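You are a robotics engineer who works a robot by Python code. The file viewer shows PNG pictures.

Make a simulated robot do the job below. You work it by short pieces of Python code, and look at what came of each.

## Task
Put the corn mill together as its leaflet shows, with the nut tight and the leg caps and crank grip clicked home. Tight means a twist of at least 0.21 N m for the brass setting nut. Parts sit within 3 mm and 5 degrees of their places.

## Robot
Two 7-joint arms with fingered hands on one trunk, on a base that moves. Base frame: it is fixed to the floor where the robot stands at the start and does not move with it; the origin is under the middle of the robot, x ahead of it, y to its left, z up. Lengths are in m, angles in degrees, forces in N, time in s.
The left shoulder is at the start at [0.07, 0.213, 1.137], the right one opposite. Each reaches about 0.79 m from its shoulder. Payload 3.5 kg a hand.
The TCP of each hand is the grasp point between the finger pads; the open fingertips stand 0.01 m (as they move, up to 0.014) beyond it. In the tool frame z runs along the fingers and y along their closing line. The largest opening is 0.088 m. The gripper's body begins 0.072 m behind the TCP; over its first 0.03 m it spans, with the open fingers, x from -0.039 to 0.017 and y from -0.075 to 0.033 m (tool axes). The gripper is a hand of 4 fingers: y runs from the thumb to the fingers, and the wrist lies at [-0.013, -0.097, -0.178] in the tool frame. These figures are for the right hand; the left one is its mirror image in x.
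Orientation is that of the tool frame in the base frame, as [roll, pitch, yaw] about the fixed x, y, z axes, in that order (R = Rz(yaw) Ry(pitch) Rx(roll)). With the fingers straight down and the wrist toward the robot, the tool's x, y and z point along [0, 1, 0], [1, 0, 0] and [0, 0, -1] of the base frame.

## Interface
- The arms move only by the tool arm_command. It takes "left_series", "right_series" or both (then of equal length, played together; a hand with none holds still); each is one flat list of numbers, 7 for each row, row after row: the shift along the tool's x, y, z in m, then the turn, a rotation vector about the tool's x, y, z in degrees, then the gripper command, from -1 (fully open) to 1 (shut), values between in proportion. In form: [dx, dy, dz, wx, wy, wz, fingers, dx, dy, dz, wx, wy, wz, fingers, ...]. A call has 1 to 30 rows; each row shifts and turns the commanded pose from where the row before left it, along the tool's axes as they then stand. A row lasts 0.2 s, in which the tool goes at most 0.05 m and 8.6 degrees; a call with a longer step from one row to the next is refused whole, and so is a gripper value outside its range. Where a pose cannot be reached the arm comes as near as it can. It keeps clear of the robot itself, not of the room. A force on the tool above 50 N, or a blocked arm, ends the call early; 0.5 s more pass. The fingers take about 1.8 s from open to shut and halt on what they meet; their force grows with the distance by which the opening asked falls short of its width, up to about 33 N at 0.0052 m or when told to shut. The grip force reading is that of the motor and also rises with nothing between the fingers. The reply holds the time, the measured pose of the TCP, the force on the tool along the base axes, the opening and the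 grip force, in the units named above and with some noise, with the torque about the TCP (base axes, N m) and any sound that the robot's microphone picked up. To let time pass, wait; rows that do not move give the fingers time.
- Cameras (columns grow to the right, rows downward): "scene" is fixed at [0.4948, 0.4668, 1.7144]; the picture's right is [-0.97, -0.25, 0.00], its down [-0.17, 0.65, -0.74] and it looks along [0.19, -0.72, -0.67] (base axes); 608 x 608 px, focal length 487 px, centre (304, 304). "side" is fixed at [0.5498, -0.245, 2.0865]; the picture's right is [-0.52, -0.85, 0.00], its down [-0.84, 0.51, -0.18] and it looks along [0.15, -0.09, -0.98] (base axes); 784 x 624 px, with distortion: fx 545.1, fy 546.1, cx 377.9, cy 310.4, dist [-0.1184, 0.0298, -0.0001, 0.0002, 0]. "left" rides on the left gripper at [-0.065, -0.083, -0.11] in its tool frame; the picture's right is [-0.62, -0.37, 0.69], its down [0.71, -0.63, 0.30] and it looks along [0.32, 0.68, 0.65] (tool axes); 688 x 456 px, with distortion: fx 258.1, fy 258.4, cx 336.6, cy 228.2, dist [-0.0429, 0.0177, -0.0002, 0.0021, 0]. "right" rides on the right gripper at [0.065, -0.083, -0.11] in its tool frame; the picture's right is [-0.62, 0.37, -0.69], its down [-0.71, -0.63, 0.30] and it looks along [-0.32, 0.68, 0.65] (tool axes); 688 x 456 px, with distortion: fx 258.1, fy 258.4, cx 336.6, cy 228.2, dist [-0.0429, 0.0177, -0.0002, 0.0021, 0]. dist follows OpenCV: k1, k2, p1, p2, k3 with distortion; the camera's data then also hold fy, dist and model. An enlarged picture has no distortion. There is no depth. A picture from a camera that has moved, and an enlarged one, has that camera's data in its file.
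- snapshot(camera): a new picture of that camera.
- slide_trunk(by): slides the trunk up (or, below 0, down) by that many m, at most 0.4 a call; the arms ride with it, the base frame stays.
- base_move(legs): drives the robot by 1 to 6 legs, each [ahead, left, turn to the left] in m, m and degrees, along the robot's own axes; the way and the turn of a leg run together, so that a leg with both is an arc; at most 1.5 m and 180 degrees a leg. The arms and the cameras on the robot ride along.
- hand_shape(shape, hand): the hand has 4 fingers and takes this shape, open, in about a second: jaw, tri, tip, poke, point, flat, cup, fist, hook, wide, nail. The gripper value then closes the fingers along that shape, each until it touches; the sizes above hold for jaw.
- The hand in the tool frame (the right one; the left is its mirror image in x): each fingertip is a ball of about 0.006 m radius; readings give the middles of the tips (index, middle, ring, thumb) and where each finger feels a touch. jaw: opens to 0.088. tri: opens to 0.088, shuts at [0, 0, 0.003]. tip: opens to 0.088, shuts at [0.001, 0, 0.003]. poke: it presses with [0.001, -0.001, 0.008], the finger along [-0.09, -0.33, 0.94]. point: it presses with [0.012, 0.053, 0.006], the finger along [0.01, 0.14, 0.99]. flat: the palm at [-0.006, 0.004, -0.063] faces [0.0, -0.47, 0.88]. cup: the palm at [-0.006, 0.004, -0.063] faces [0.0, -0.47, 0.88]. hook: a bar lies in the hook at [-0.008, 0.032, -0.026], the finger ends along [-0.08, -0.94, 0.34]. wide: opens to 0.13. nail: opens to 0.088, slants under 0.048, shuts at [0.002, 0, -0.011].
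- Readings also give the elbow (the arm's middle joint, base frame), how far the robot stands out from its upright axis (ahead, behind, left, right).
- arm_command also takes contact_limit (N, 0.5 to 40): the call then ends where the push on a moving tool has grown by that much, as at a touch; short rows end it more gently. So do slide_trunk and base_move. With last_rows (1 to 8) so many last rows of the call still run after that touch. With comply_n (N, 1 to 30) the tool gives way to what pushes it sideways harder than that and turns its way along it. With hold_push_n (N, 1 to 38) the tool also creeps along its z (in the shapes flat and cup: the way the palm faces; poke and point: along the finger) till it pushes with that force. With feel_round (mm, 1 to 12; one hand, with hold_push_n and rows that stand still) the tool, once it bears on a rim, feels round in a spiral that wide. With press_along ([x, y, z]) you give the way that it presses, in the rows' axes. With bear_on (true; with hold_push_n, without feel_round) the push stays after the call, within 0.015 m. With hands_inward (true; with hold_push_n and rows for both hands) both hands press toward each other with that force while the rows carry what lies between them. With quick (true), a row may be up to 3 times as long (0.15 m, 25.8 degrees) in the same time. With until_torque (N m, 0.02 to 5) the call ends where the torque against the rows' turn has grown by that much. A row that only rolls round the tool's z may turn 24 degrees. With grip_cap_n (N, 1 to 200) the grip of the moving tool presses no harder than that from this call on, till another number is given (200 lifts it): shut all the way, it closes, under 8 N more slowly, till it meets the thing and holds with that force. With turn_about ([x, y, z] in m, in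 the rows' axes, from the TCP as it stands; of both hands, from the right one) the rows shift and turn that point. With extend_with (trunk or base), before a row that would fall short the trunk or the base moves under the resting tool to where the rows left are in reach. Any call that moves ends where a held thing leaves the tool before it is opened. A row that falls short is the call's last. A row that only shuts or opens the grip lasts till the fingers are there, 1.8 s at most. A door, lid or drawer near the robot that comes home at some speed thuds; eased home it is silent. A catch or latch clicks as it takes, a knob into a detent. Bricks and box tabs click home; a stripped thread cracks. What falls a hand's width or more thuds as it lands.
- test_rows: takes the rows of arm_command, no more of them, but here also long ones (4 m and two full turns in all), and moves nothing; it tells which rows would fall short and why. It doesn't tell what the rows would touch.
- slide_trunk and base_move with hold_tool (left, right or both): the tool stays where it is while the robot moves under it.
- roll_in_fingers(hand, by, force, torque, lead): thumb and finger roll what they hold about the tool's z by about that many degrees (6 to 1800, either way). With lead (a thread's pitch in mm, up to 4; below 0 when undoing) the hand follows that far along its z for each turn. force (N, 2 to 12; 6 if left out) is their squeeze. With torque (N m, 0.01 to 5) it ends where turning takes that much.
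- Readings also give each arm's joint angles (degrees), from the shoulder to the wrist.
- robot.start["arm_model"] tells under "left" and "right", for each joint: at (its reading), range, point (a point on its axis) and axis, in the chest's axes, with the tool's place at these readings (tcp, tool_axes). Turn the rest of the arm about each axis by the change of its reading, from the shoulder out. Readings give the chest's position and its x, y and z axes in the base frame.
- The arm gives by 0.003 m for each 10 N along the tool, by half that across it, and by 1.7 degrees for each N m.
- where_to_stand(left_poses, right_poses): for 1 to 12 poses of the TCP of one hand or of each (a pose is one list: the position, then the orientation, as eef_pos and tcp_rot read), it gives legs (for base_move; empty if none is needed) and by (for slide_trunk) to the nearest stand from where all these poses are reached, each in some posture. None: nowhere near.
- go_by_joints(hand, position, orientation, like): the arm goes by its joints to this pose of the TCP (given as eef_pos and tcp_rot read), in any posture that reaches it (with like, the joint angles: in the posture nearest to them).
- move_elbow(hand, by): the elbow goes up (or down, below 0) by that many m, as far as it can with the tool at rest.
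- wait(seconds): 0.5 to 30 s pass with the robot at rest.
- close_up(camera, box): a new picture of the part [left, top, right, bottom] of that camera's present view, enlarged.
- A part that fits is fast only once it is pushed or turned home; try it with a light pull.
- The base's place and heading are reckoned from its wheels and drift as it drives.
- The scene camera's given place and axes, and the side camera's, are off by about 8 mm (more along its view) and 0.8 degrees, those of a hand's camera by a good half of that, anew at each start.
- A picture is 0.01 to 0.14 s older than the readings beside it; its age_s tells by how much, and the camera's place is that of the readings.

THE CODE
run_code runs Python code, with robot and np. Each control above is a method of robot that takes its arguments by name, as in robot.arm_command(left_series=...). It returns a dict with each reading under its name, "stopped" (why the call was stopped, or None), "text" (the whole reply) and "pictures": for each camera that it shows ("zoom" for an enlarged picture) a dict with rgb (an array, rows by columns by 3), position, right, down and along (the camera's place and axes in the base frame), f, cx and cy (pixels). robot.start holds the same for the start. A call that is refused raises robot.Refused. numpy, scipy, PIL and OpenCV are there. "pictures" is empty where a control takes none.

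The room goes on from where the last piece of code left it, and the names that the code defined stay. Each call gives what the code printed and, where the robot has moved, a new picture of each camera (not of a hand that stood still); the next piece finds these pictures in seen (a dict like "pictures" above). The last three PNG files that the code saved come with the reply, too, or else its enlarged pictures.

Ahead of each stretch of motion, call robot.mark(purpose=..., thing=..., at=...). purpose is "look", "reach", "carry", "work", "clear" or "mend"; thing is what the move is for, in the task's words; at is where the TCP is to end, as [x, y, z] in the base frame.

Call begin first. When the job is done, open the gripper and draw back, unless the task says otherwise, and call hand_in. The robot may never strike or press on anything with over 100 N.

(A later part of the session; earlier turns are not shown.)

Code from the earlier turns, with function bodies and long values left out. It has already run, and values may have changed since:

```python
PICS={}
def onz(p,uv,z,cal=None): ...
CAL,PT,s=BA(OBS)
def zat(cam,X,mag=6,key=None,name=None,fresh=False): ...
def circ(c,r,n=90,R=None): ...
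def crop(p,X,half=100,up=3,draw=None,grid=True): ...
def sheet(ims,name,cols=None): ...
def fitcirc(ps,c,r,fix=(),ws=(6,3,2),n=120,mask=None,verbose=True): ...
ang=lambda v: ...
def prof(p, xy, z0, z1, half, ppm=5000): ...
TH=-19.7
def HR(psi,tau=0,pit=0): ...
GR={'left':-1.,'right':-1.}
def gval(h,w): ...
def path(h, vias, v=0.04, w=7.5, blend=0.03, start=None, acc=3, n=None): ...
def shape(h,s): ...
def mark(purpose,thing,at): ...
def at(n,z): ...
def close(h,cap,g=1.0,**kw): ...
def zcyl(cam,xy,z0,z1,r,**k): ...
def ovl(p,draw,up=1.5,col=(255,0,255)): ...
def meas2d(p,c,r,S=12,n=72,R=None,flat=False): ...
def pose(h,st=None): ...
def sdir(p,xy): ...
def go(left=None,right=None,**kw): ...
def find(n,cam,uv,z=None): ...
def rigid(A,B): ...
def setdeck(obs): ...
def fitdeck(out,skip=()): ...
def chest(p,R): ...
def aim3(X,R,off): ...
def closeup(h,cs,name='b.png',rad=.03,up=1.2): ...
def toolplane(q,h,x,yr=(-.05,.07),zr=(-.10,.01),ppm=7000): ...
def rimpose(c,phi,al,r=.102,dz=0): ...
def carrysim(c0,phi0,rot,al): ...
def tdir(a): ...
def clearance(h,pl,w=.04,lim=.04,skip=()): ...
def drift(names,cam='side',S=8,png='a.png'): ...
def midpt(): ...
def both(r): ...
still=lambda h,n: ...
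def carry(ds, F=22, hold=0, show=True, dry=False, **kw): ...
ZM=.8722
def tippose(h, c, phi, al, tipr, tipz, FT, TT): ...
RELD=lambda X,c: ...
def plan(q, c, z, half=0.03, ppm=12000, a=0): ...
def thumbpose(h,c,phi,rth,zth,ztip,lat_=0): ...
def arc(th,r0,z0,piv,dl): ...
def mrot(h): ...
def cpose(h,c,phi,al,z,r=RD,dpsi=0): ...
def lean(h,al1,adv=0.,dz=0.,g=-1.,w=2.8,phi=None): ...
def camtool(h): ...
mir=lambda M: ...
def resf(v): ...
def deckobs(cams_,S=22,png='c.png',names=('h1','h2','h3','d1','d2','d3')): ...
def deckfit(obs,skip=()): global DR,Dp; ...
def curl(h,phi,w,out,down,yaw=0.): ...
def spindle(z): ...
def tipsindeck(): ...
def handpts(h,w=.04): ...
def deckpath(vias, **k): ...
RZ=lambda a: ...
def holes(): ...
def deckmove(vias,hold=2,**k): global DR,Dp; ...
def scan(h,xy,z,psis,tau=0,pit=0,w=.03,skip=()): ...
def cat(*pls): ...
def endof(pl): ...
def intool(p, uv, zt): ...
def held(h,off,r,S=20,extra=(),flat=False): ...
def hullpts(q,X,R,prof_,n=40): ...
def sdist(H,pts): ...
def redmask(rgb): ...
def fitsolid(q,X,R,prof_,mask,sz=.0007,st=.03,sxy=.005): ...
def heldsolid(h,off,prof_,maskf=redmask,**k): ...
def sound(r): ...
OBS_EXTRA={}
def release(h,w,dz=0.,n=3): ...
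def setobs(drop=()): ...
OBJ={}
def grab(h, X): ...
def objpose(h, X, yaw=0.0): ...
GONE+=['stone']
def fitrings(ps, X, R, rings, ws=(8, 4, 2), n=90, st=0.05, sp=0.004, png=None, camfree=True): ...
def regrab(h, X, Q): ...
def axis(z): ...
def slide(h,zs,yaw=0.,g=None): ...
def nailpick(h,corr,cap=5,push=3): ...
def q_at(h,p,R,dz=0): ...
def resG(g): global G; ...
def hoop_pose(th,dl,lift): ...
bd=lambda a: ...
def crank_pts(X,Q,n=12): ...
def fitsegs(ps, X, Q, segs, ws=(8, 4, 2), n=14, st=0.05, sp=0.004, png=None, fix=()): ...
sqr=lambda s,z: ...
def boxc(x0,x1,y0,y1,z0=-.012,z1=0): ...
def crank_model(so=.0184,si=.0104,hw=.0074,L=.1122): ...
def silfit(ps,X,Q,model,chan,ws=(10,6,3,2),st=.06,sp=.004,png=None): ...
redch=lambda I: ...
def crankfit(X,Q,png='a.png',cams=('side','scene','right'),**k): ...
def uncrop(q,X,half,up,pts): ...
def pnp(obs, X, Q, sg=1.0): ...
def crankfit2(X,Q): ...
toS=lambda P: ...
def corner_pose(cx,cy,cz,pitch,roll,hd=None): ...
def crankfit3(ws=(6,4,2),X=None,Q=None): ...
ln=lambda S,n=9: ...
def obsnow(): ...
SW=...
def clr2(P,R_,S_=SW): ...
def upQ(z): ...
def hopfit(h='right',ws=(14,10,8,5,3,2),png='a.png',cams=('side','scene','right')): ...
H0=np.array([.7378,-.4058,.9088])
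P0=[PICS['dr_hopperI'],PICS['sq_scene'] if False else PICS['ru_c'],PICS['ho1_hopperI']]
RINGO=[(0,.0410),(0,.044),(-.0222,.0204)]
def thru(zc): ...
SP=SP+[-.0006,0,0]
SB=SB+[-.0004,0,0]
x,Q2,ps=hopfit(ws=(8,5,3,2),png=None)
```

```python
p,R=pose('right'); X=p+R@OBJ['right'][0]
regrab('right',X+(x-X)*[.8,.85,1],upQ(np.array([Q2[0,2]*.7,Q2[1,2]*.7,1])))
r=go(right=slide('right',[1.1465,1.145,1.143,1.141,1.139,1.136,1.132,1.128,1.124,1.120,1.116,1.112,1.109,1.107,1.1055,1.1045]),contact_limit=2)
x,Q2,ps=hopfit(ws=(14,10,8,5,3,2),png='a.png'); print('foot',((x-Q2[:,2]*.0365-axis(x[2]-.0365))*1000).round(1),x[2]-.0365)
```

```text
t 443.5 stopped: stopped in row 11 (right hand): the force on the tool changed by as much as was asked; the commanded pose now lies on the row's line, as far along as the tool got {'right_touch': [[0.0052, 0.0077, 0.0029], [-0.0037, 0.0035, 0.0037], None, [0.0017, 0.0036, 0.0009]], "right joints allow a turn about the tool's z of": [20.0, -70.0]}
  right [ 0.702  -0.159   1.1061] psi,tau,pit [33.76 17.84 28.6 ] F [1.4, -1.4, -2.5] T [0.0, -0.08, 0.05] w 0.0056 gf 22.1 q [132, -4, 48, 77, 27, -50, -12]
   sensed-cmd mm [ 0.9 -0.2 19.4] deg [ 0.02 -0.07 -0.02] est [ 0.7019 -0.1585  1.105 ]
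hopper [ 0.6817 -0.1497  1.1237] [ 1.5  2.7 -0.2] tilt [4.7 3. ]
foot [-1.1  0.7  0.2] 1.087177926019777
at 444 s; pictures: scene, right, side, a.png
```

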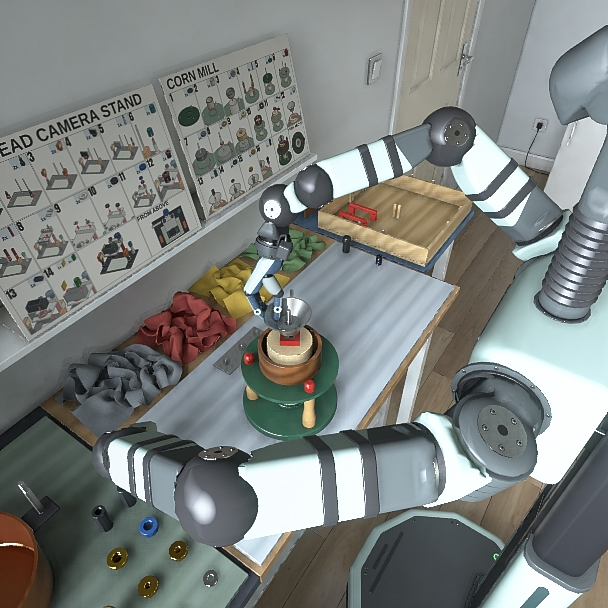

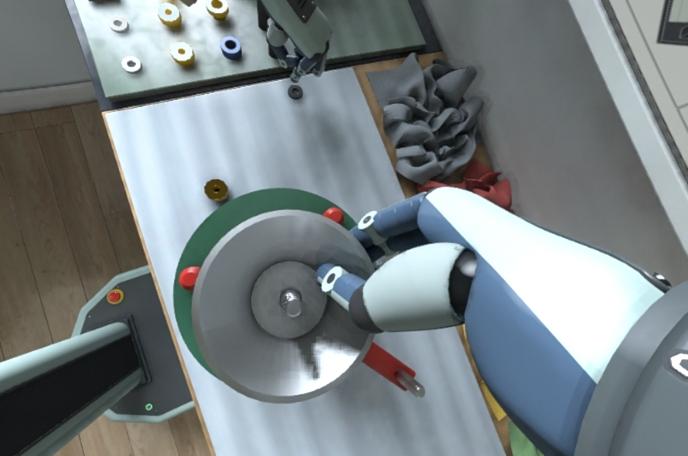

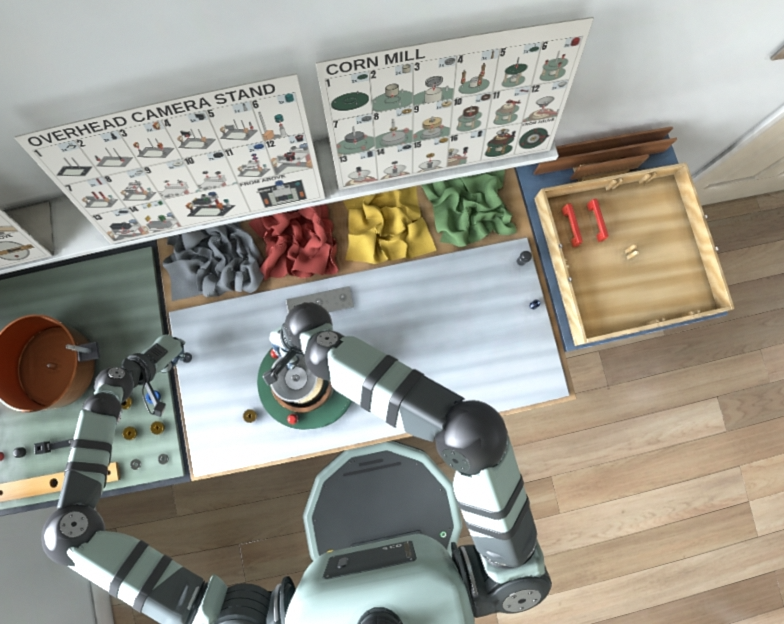

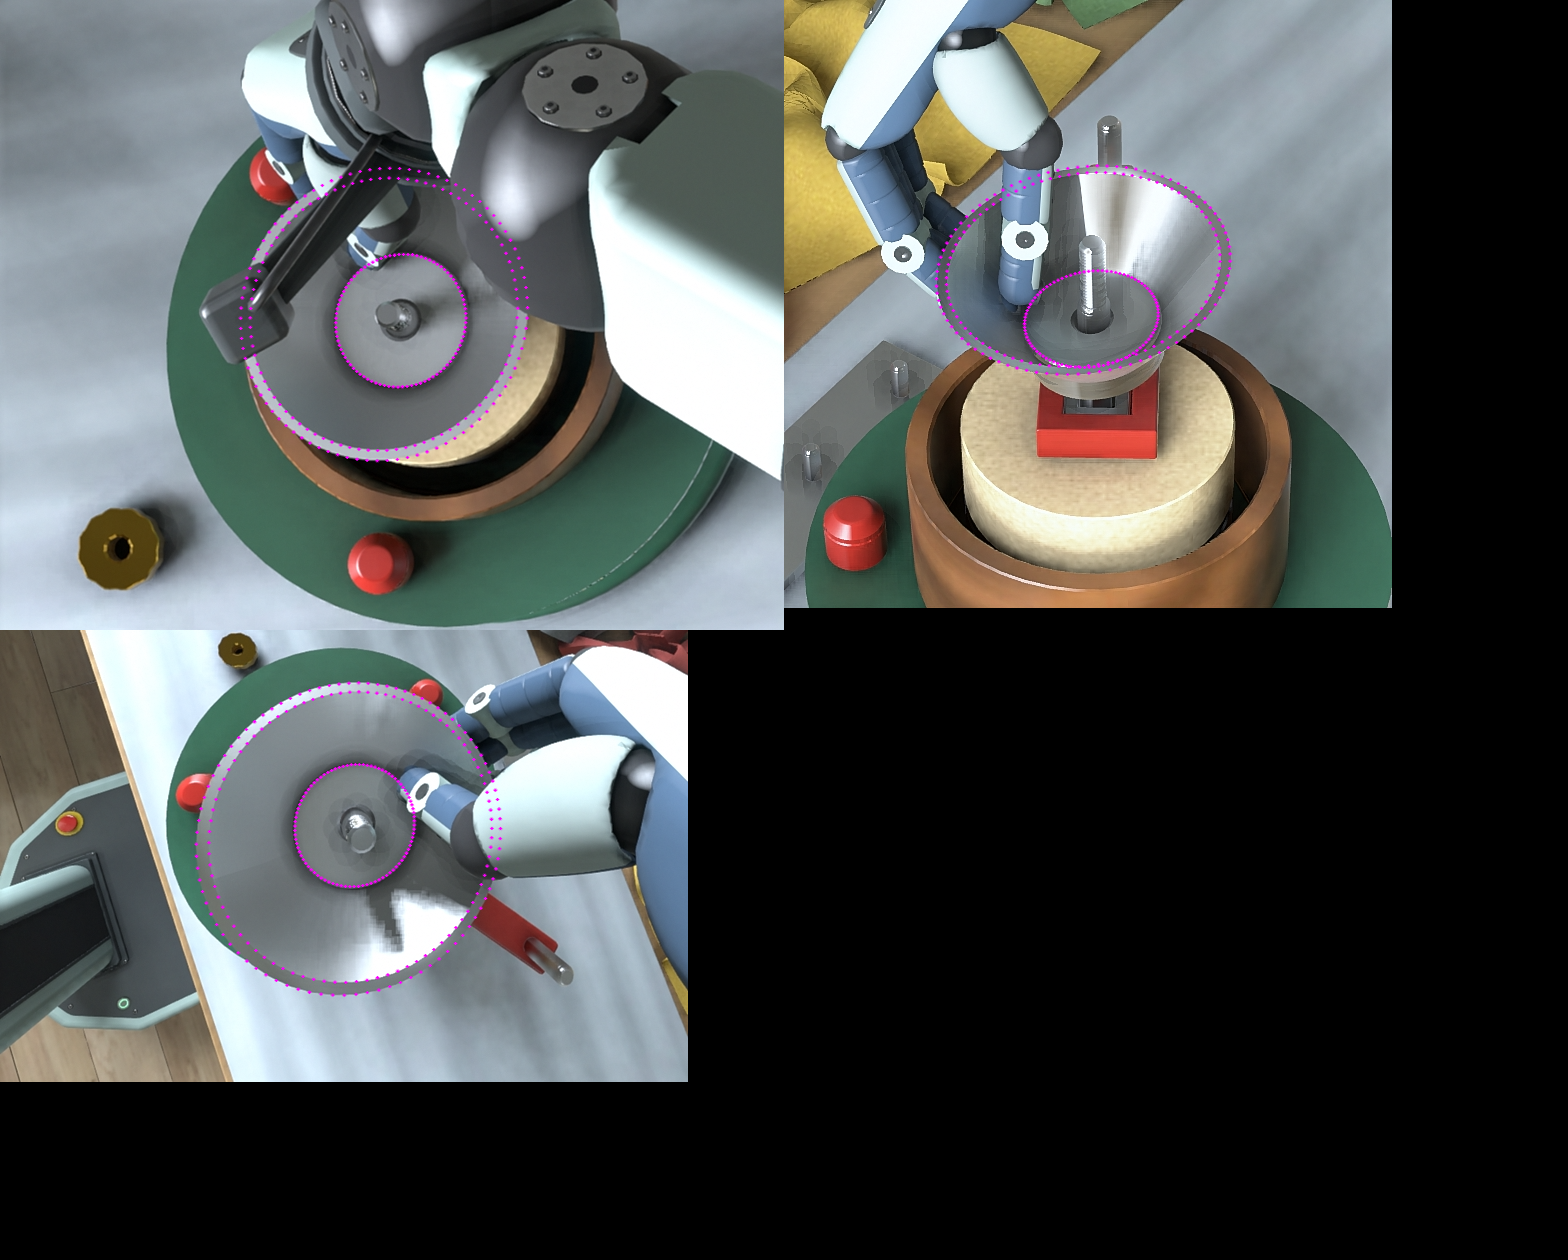

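```python
regrab('right',x+[-.0004,.0004,0],upQ(Q2[:,2]))
r=go(right=slide('right',[1.1237,1.1232,1.122,1.120,1.117,1.114,1.111,1.1085,1.1065,1.105]),contact_limit=3)
x,Q2,ps=hopfit(ws=(14,10,8,5,3,2),png='a.png'); print('foot',((x-Q2[:,2]*.0365-axis(x[2]-.0365))*1000).round(1),x[2]-.0365)
```

```text
t 446.0 stopped: None {'right_touch': [[0.0059, 0.0081, 0.0018], [-0.0034, 0.0018, 0.003], None, [0.0015, 0.0042, 0.002]], "right joints allow a turn about the tool's z of": [30.0, -70.0]}
  right [ 0.7014 -0.1594  1.0877] psi,tau,pit [34.76 19.76 23.21] F [0.8, 0.5, 0.2] T [0.02, -0.03, 0.01] w 0.0056 gf 21.5 q [131, 0, 49, 84, 24, -40, -12]
   sensed-cmd mm [0.8 0.6 0.1] deg [-0.05 -0.06  0.09] est [ 0.702  -0.1603  1.0877]
hopper [ 0.6807 -0.151   1.1059] [0.7 1.2 0.9] tilt [ 1.9 -0.4]
foot [-0.2  1.7  0. ] 1.0694381813321296
at 446 s; pictures: scene, right, side, a.png
```

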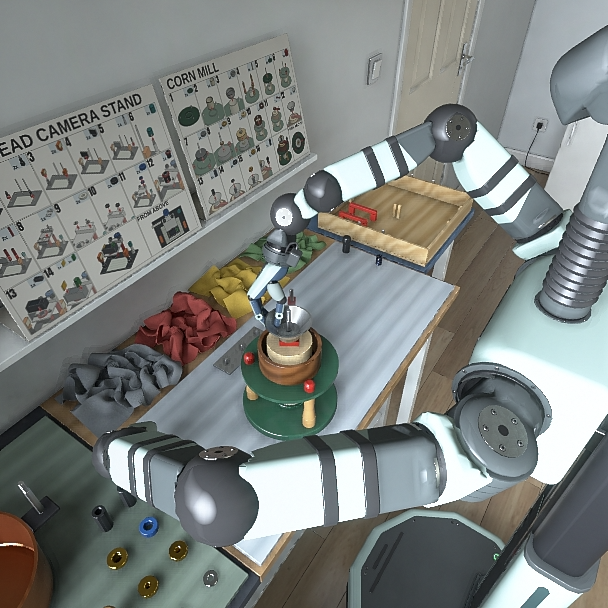

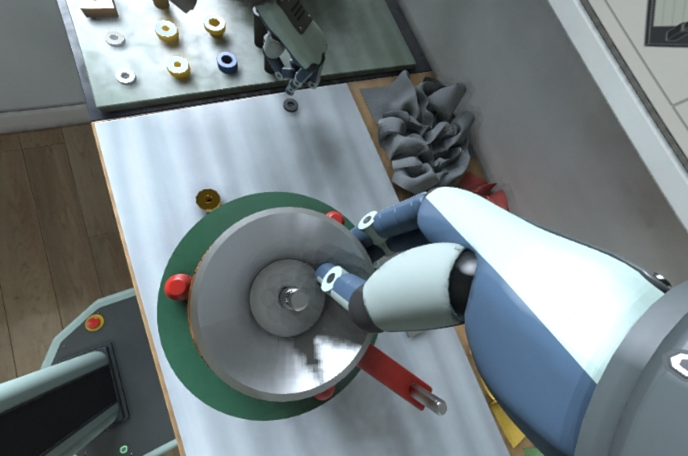

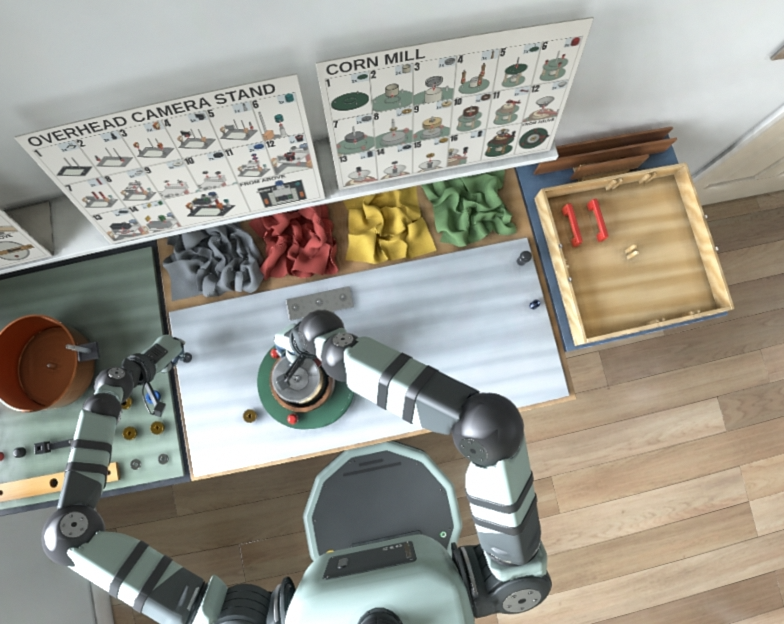

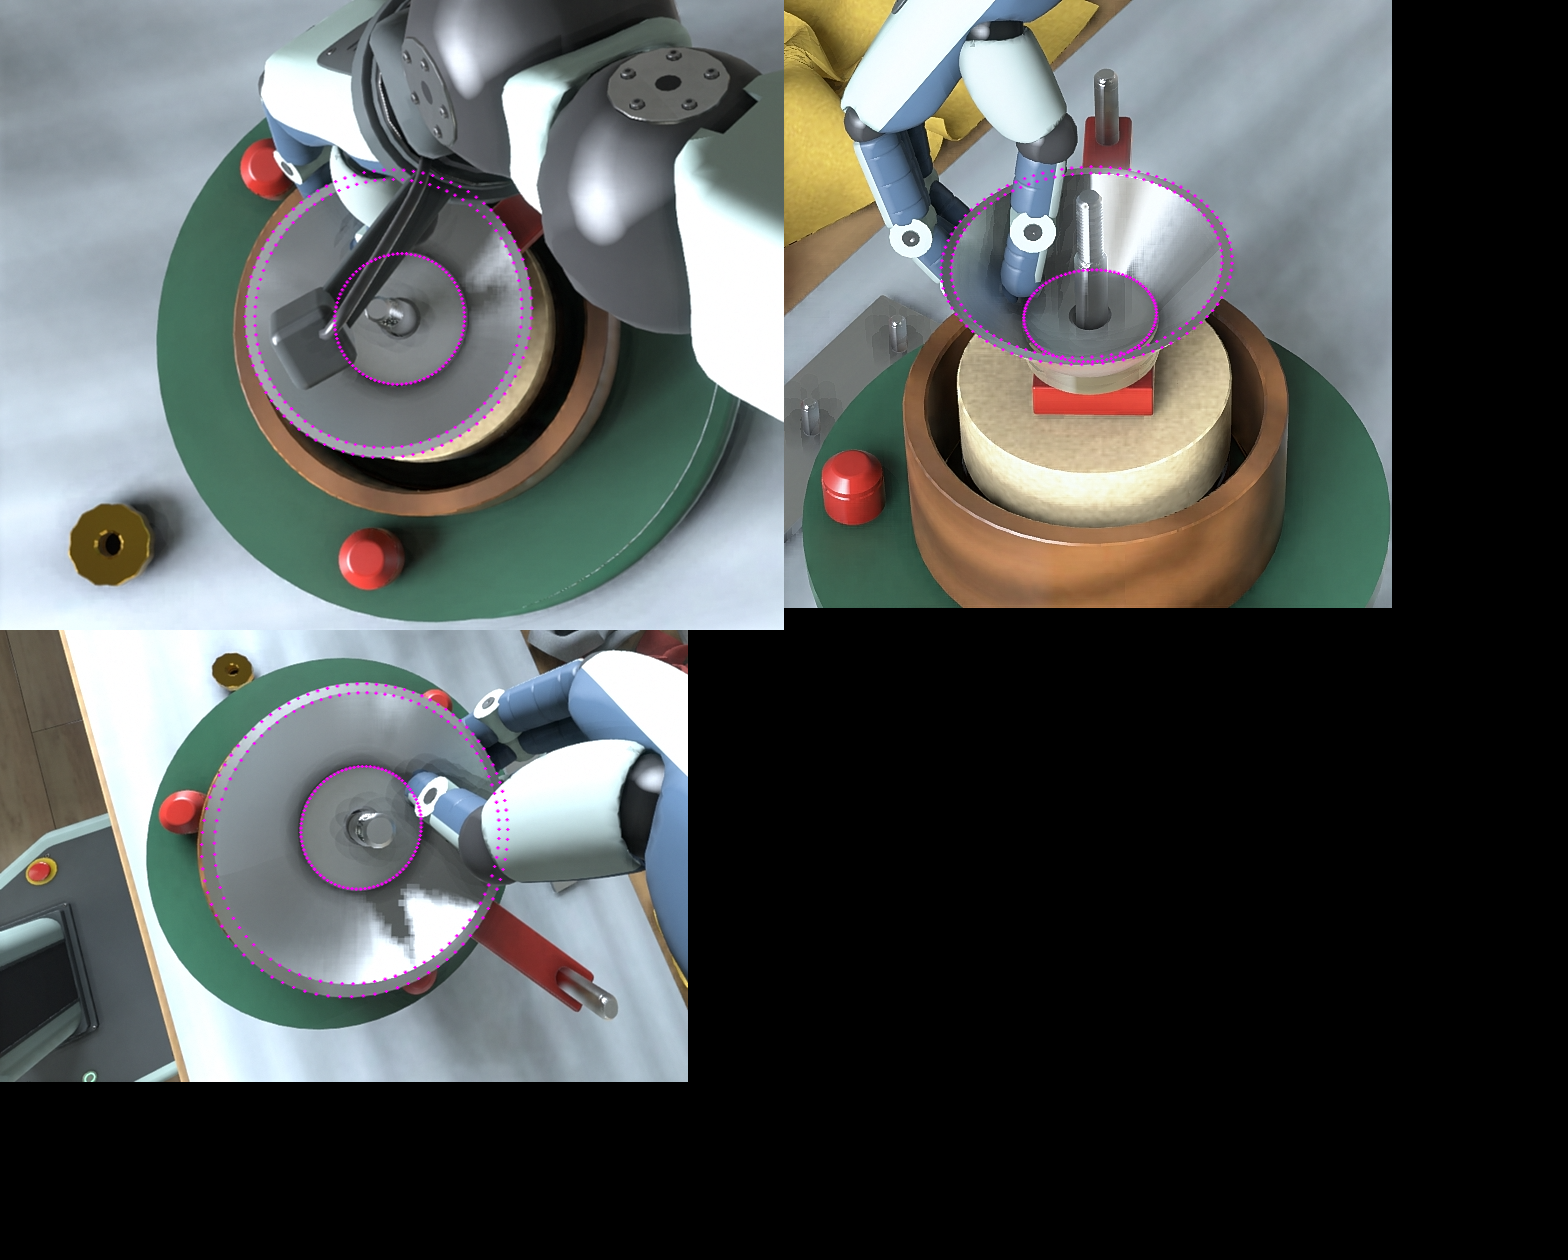

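```python
p,R=pose('right'); HX=at(SP,1.1059)+[.0005,.0008,0]
def SWw(w,t=1.):
    a=w/2+.006; S=np.array([(.005,a,.003,.006),(-.009,a,.003,.006),(-.023,a,0,.006),(0,-a,.003,.006),(.005,a+.009,-.011,.007),(-.01,a+.013,-.008,.007),(-.024,a+.014,-.011,.007),(.007,a*.6+.024,-.03,.008),(-.012,a*.6+.031,-.028,.008),(-.026,a*.6+.031,-.03,.008),(0,-a-.011,-.012,.008),(0,-a*.6-.028,-.04,.01),(0,-a*.3-.034,-.06,.016)])
    return SW[:13]+(S-SW[:13])*t
def hopclr(P,R_,S):
    Xs=P+S[:,:3]@R_.T; rr=np.linalg.norm((Xs-HX)[:,:2],axis=1); hh=Xs[:,2]-HX[2]
    a,b=np.array([.021,-.024]),np.array([.0425,-.0005]); V=np.stack([rr,hh],1)-a; t=np.clip(V@(b-a)/((b-a)@(b-a)),0,1); dc=np.linalg.norm(V-t[:,None]*(b-a),axis=1)-.0012-S[:,3]
    ds=np.hypot(rr,np.maximum(Xs[:,2]-1.1325,0))-.005-S[:,3]; dz=Xs[:,2]-S[:,3]-np.where(rr<.03,1.0693,1.0575)
    return 'cone',(dc[[0,1,2,3]]*1000).round(1).tolist(),round(dc[4:].min()*1000,1),'spindle',round(ds.min()*1000,1),'below',round(dz.min()*1000,1)
print(hopclr(p,R,SW[:13])); th_=p+R@SW[3,:3]; mid_=p+R@[-.003,.005,.001]; er=(mid_-HX)*[1,1,0]; er/=np.linalg.norm(er); print(ang(er),ang(R[:,1]))
sl=er*.68+[0,0,.73]
for w,sh in[(.012,.003),(.012,.005),(.016,.005)]:
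    print(w,sh)
    for s in(0.002,.01,.02,.03,.04): print('  ',s,hopclr(p+R[:,1]*sh+sl*s,R,SWw(w)))
```

```text
('cone', [-0.5, 1.3, 13.3, -5.2], np.float64(2.7), 'spindle', np.float64(8.6), 'below', np.float64(6.2))
-21.497801378249452 14.968805904533838
0.012 0.003
   0.002 ('cone', [2.6, 8.5, 16.5, 0.9], np.float64(6.3), 'spindle', np.float64(6.5), 'below', np.float64(12.5))
   0.01 ('cone', [2.4, 8.6, 16.5, 1.0], np.float64(6.2), 'spindle', np.float64(11.6), 'below', np.float64(18.3))
   0.02 ('cone', [2.3, 8.7, 16.4, 1.0], np.float64(9.8), 'spindle', np.float64(17.7), 'below', np.float64(25.6))
   0.03 ('cone', [3.4, 9.5, 18.3, 1.0], np.float64(13.9), 'spindle', np.float64(24.1), 'below', np.float64(32.9))
   0.04 ('cone', [10.2, 14.7, 23.4, 5.2], np.float64(20.6), 'spindle', np.float64(30.7), 'below', np.float64(40.2))
0.012 0.005
   0.002 ('cone', [4.4, 10.2, 17.9, -0.5], np.float64(7.7), 'spindle', np.float64(7.6), 'below', np.float64(11.7))
   0.01 ('cone', [4.2, 10.2, 17.9, -0.5], np.float64(8.1), 'spindle', np.float64(12.4), 'below', np.float64(17.5))
   0.02 ('cone', [4.1, 10.3, 17.9, -0.5], np.float64(8.7), 'spindle', np.float64(18.7), 'below', np.float64(24.8))
   0.03 ('cone', [5.2, 11.2, 19.8, -0.6], np.float64(12.9), 'spindle', np.float64(25.2), 'below', np.float64(32.1))
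   0.04 ('cone', [11.7, 16.2, 24.8, 4.6], np.float64(19.8), 'spindle', np.float64(31.8), 'below', np.float64(39.4))
0.016 0.005
   0.002 ('cone', [6.3, 11.8, 19.4, 0.9], np.float64(8.7), 'spindle', np.float64(6.5), 'below', np.float64(10.9))
   0.01 ('cone', [6.1, 11.9, 19.4, 1.0], np.float64(9.3), 'spindle', np.float64(11.6), 'below', np.float64(16.7))
   0.02 ('cone', [5.9, 12.0, 19.4, 1.0], np.float64(10.0), 'spindle', np.float64(17.7), 'below', np.float64(24.0))
   0.03 ('cone', [7.1, 12.9, 21.3, 1.0], np.float64(13.9), 'spindle', np.float64(24.1), 'below', np.float64(31.3))
   0.04 ('cone', [13.2, 17.7, 26.1, 5.2], np.float64(20.6), 'spindle', np.float64(30.7), 'below', np.float64(38.6))
at 446 s; pictures: none, as the robot has not moved
```

```python
OBS_EXTRA['hopm']=(SP[:2],.044,1.106); obsnow()
p,R=pose('right'); g=gval('right',.016); p1=p+R[:,1]*.002+sl*.002
rel=([(p+R[:,1]*.0007,R,g),(p+R[:,1]*.0015,R,g),(p1,R,g),(p1,R,g)],(p,R))
RS=HR(0); hovS=at('spring',.918); g0=GR['right']; GR['right']=g
pl=path('right',[(p1+sl*.05,R),(p1+sl*.05+[.01,-.06,.03],R),(at('spring',1.06)+[.06,.16,0],HR(10,3,5)),(hovS+[0,0,.03],RS),(hovS,RS)],v=.04,w=8,blend=.03,start=endof(rel),acc=4); GR['right']=g0
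PL=cat(rel,pl); print(len(PL[0]),PT['spring'],clearance('right',(PL[0][8:],PL[0][7][:2]),w=.016))
mark('clear','hopper',hovS)
r=go(right=PL)
mark('reach','spring',at('spring',.893))
shape('right','tri')
ps=[zcyl(c,HX,1.05,1.125,.065,key='o_'+c) for c in('side','scene')]
x,Q2=fitrings(ps,HX,np.eye(3),RINGO,ws=(8,5,3,2),png='a.png'); print('hopper',(x-at(SP,1.1059))*1000,np.degrees(Q2[:2,2]))
q=zcyl('right',PT['spring'],.87,.90,.02,key='sp_r'); q2=zat('side',PT['spring'],6,'sp_s'); q3=zat('scene',PT['spring'],6,'sp_c')
D_=[circ(at('spring',ZM+.025),.009,36),circ(at('spring',ZM),.009,36)]
sheet([ovl(q,D_,.87),crop(q2,at('spring',.885),60,5,D_),crop(q3,at('spring',.885),60,5,D_)],'b.png',3)
```

```text
24 [ 0.5659 -0.6794  0.8985] {'spring': (0.009, 16, 8)}
t 452.6 stopped: None {"right joints allow a turn about the tool's z of": [120.0, -90.0]}
  right [ 0.5665 -0.6785  0.9179] psi,tau,pit [0.2 0.  0.2] F [-0.1, -0.2, -0.9] T [-0.04, 0.03, 0.03] w 0.0152 gf 0.2 q [132, 56, 3, 91, 6, -2, -56]
   sensed-cmd mm [0.2 1.3 0.1] deg [0.09 0.14 0.11] est [ 0.566  -0.6787  0.918 ]
right tri 0.0825 [[0.0067, 0.0452, 0.0034], [-0.008, 0.0487, 0.0051], [-0.0211, -0.0074, -0.0421], [-0.0005, -0.0495, 0.0018]] None
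hopper [ 0.0675  0.0828 -0.8071] [ 0.1694 -1.3771]
at 454 s; pictures: scene, right, side, a.png, b.png
```

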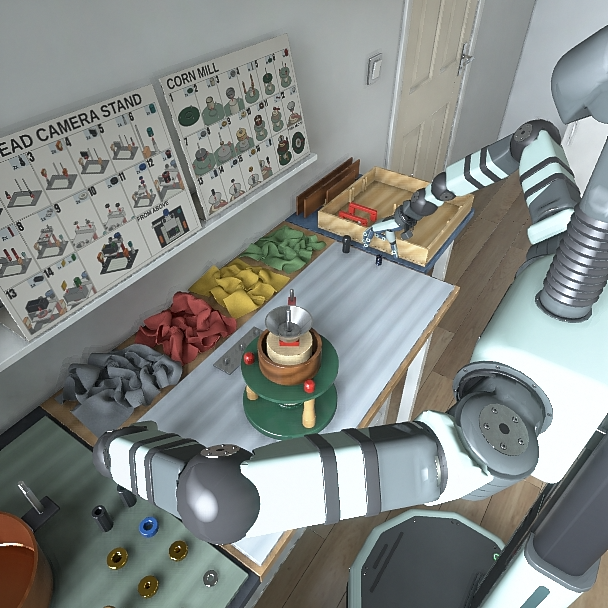

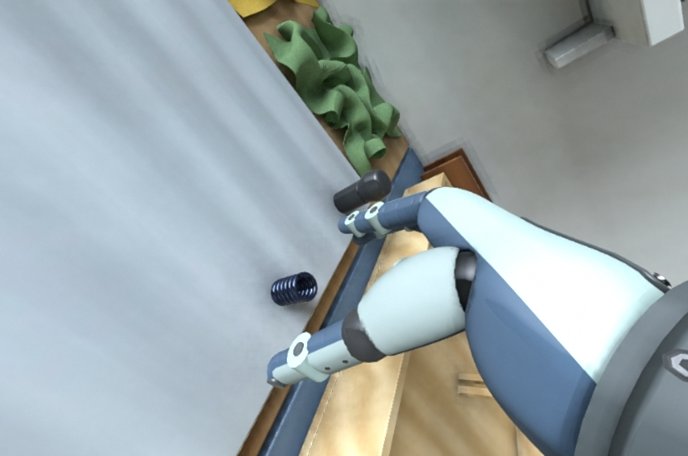

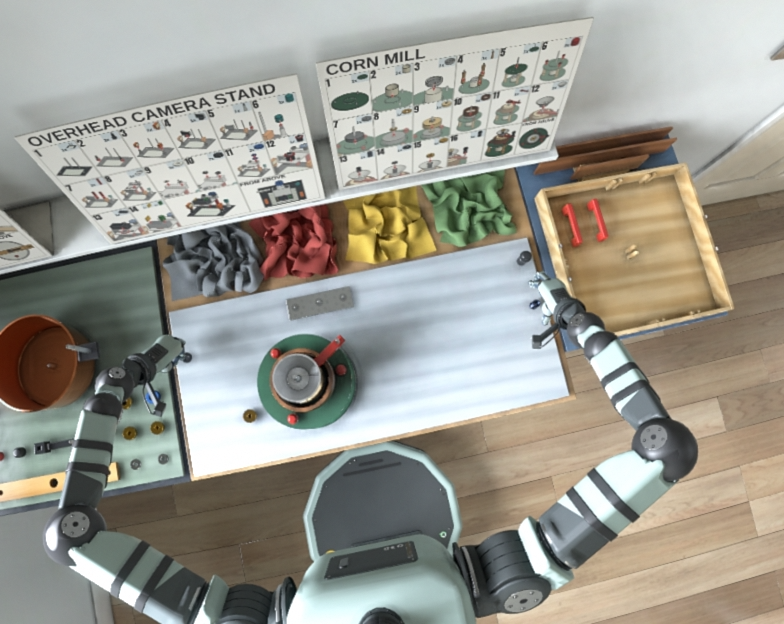

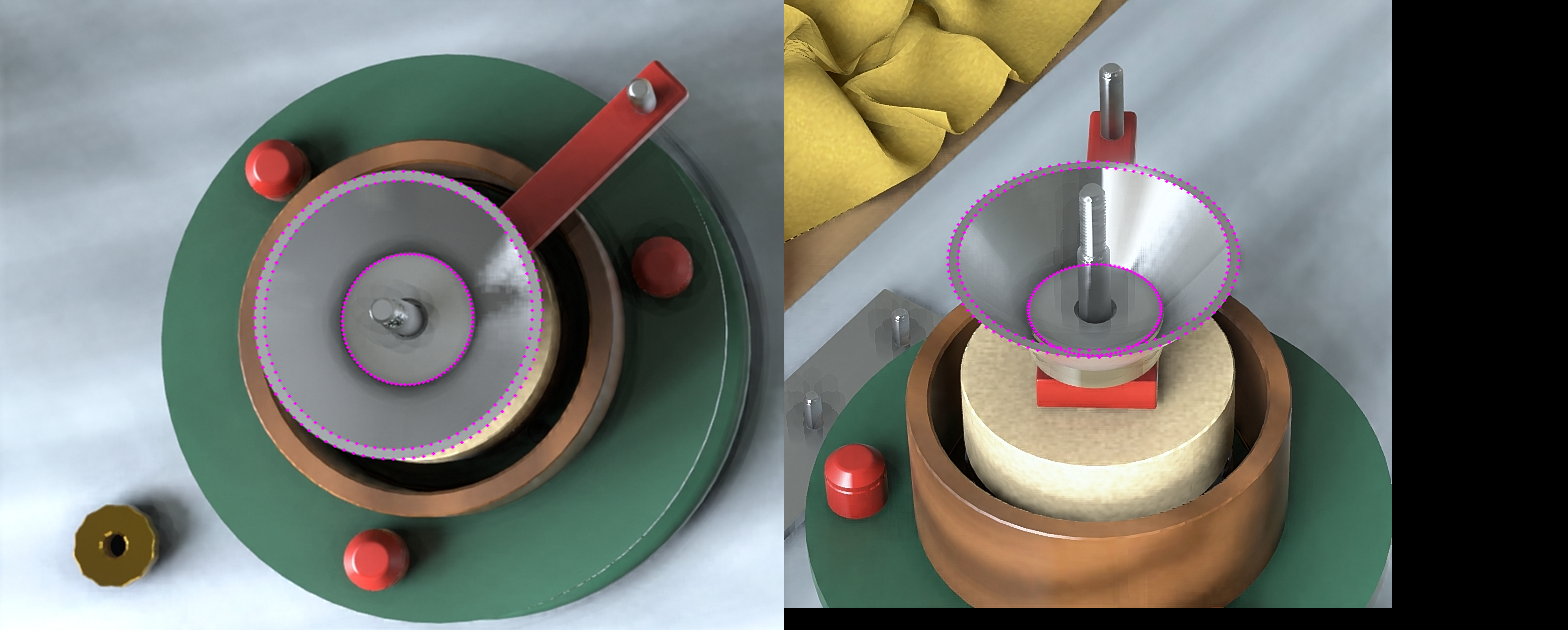

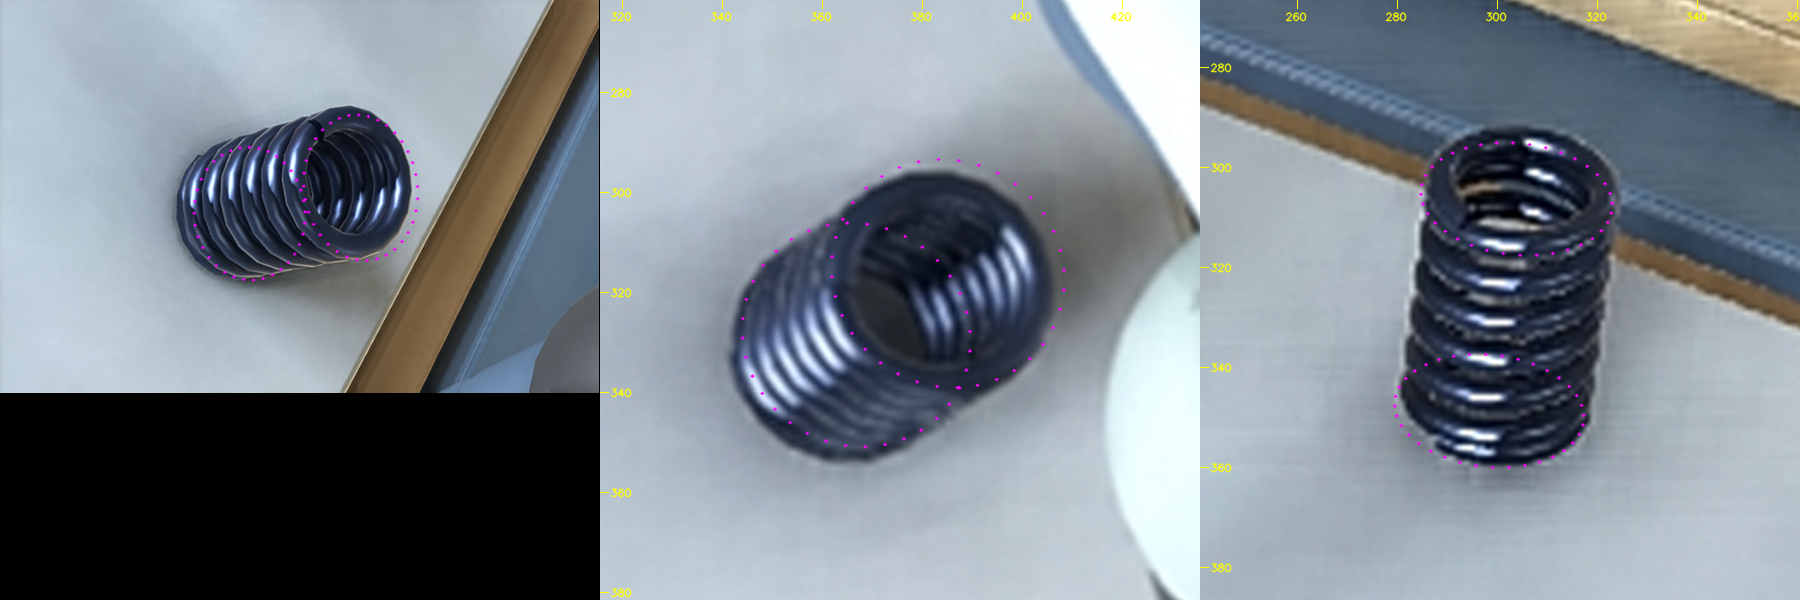

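```python
PT['spring']=np.array([.5657,-.6781,.8995])
finS=aim3(at('spring',.8912),RS,[0,-.0005,.003])
GR['right']=-1.
pl=path('right',[(at(finS,.908),RS,gval('right',.05)),(finS,RS,gval('right',.034))],v=.005,acc=2); print(len(pl[0]))
r=go(right=pl,contact_limit=3)
r=close('right',10); print(r.get('right_touch'))
p,R=pose('right')
def springlook(X,png='b.png'):
    q=zcyl('right',X,X[2]-.03,X[2]+.005,.02,key='sp_r'); q2=zat('side',X,6,'sp_s',fresh=True); q3=zat('scene',X,6,'sp_c',fresh=True)
    D_=[circ(X-[0,0,.0015],.009,36),circ(X-[0,0,.0258],.009,36),circ(X-[0,0,.0015],.006,24)]
    sheet([ovl(q,D_,.87),crop(q2,X-[0,0,.013],75,4,D_,grid=False),crop(q3,X-[0,0,.013],75,4,D_,grid=False)],png,3)
springlook(PT['spring'])
```

```text
6
t 455.2 stopped: None {"right joints allow a turn about the tool's z of": [120.0, -80.0]}
  right [ 0.566  -0.6799  0.8938] psi,tau,pit [0.2 0.  0.2] F [0.1, -0.6, 0.1] T [0.0, -0.01, -0.02] w 0.0362 gf 3.8 q [126, 56, 5, 89, 3, 0, -56]
   sensed-cmd mm [ 0.1 -0.9 -0.6] deg [0.07 0.15 0.13] est [ 0.5662 -0.6786  0.894 ]
t 457.1 stopped: None {'right_mean force': [0.15, 0.1, -0.05], 'right_touch': [[0.0071, 0.0079, 0.0026], [-0.0047, 0.0067, 0.0032], None, [0.0007, -0.008, 0.003]], "right joints allow a turn about the tool's z of": [120.0, -80.0]}
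  right [ 0.5656 -0.6798  0.8937] psi,tau,pit [0.2 0.  0.2] F [0.0, -0.5, -0.2] T [-0.02, -0.01, -0.01] w 0.012 gf 10.4 q [126, 56, 5, 89, 3, 0, -56]
   tips [[0.0081, 0.0116, 0.0022], [-0.0066, 0.0088, 0.0028], [-0.0209, -0.0062, -0.0501], [0.0001, -0.0128, 0.002]]
[[0.0071, 0.0079, 0.0026], [-0.0047, 0.0067, 0.0032], None, [0.0007, -0.008, 0.003]]
at 457 s; pictures: scene, right, side, b.png
```

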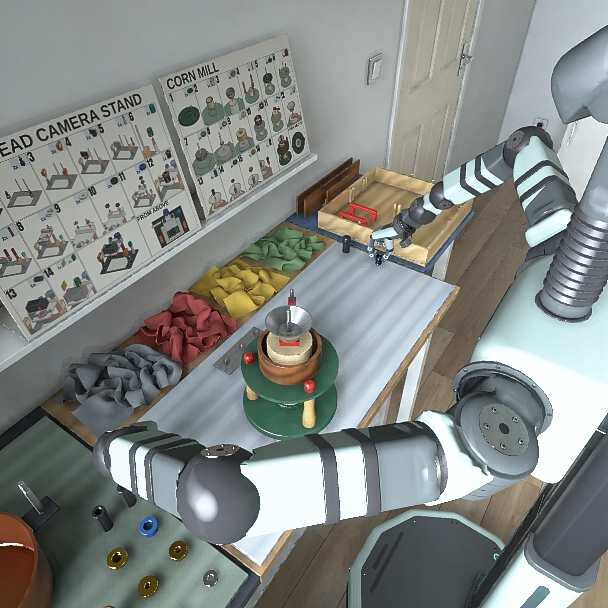

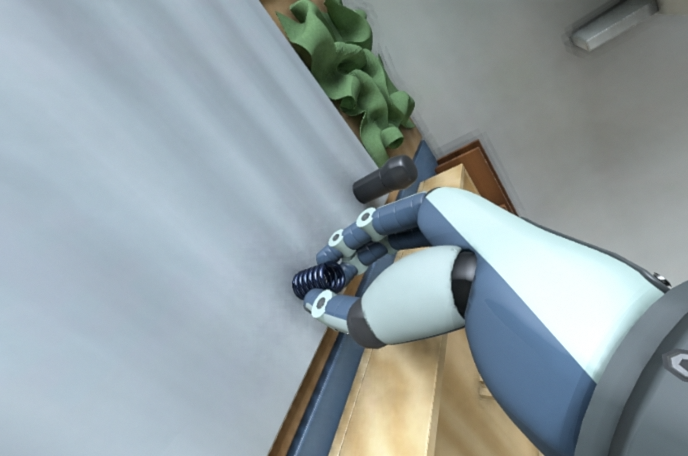

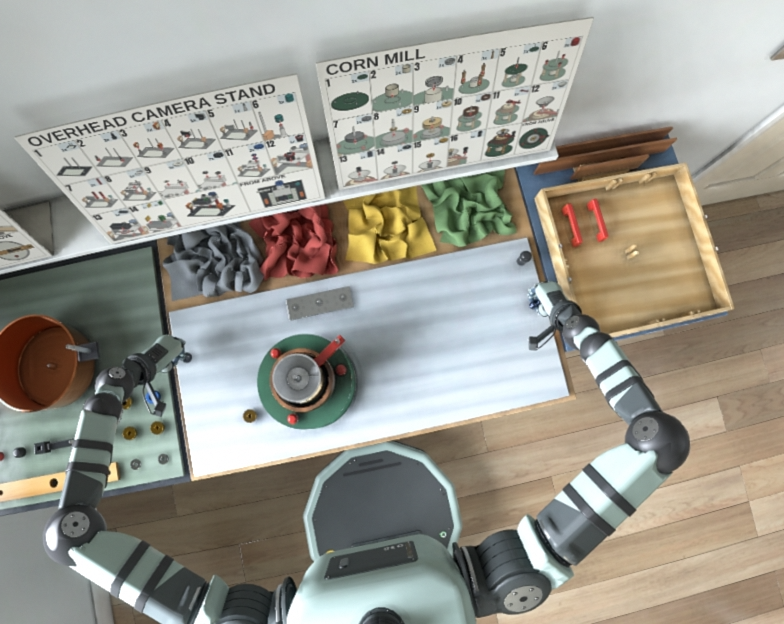

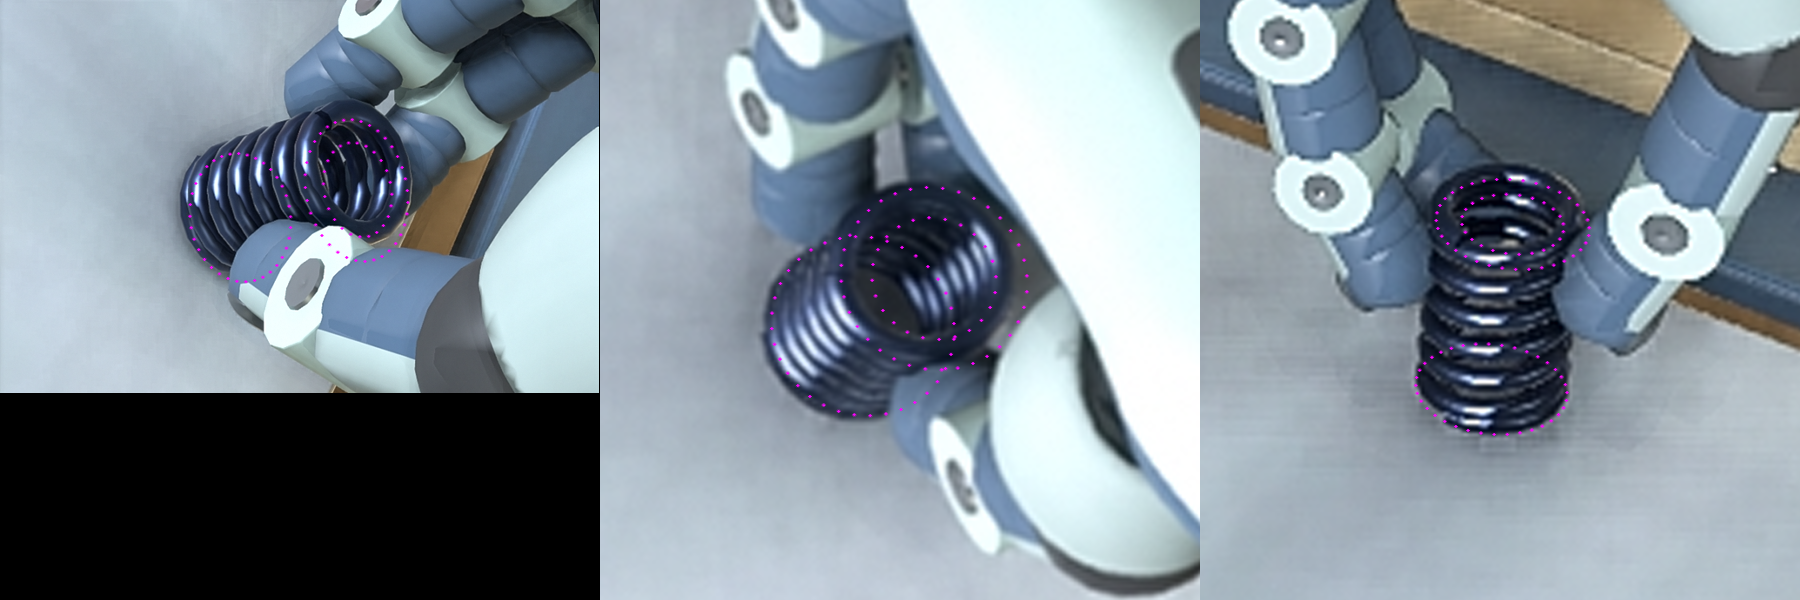

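```python
regrab('right',PT['spring']+[.0006,.0006,0],upQ(np.array([.02,.02,1.]))); GONE.append('spring'); obsnow()
YS=12
mark('carry','spring',objpose('right',at(SP,1.1105),YS)[0])
p,R=pose('right')
pl=path('right',[(p+[0,0,.05],R),objpose('right',[.64,-.42,1.15],6),objpose('right',at(SP,1.18)+[0,-.03,0],YS),objpose('right',at(SP,1.166),YS)],v=.042,blend=.06,acc=4)
print(len(pl[0]),clearance('right',pl,w=.014),[((P+R_@OBJ['right'][0]-SP)*1000-[0,0,27]).round(0).tolist() for P,R_,g in pl[0][-6:]])
r=go(right=pl)
def springprof(z0=1.115,z1=1.175,xy=None,h='right'):
    xy=SP if xy is None else xy
    q=zcyl(h,xy,z0,z1,.02,key='sp_r'); q2=zat('side',at(xy,(z0+z1)/2),6,'sp_s',fresh=True); q3=zat('scene',at(xy,(z0+z1)/2),6,'sp_c',fresh=True)
    print('dirs',[sdir(a,xy).round(2) for a in(q3,q,q2)])
    p,R=pose(h); X=p+R@OBJ[h][0]; Q=R@OBJ[h][1]; D_=[circ(X-Q[:,2]*.0015,.009,36,Q),circ(X-Q[:,2]*.0258,.009,36,Q),(circ(SP,.003,12),(0,255,255))]
    sheet([prof(q3,xy[:2],z0,z1,.025,10000),prof(q,xy[:2],z0,z1,.025,10000),crop(q2,X-[0,0,.013],75,4,D_,grid=False)],'b.png',3); return q3,q,q2
qq=springprof()
```

```text
19 {'drawer': (0.038, 0, 12), 'spin': (0.018, 19, 8)} [[-18.0, -138.0, 7.0], [-11.0, -98.0, 12.0], [-5.0, -58.0, 17.0], [-0.0, -28.0, 18.0], [0.0, -9.0, 11.0], [0.0, 0.0, 6.0]]
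t 462.0 stopped: None {'right_touch': [[0.0068, 0.0078, 0.0025], [-0.0049, 0.0042, 0.0034], None, [0.0005, -0.008, 0.0015]], "right joints allow a turn about the tool's z of": [20.0, -170.0]}
  right [ 0.6792 -0.1543  1.1582] psi,tau,pit [12.   0.1 -0.1] F [-0.3, 0.7, -0.5] T [0.02, 0.02, -0.01] w 0.0109 gf 10.0 q [157, -7, 54, 106, 37, -17, 13]
   sensed-cmd mm [-0.6 -1.9 -2.6] deg [ 0.17 -0.13 -0.04] est [ 0.6795 -0.1543  1.1591]
dirs [array([-0.96, -0.29]), array([-0.71, -0.7 ]), array([ 0.6, -0.8])]
at 462 s; pictures: scene, right, side, b.png
```

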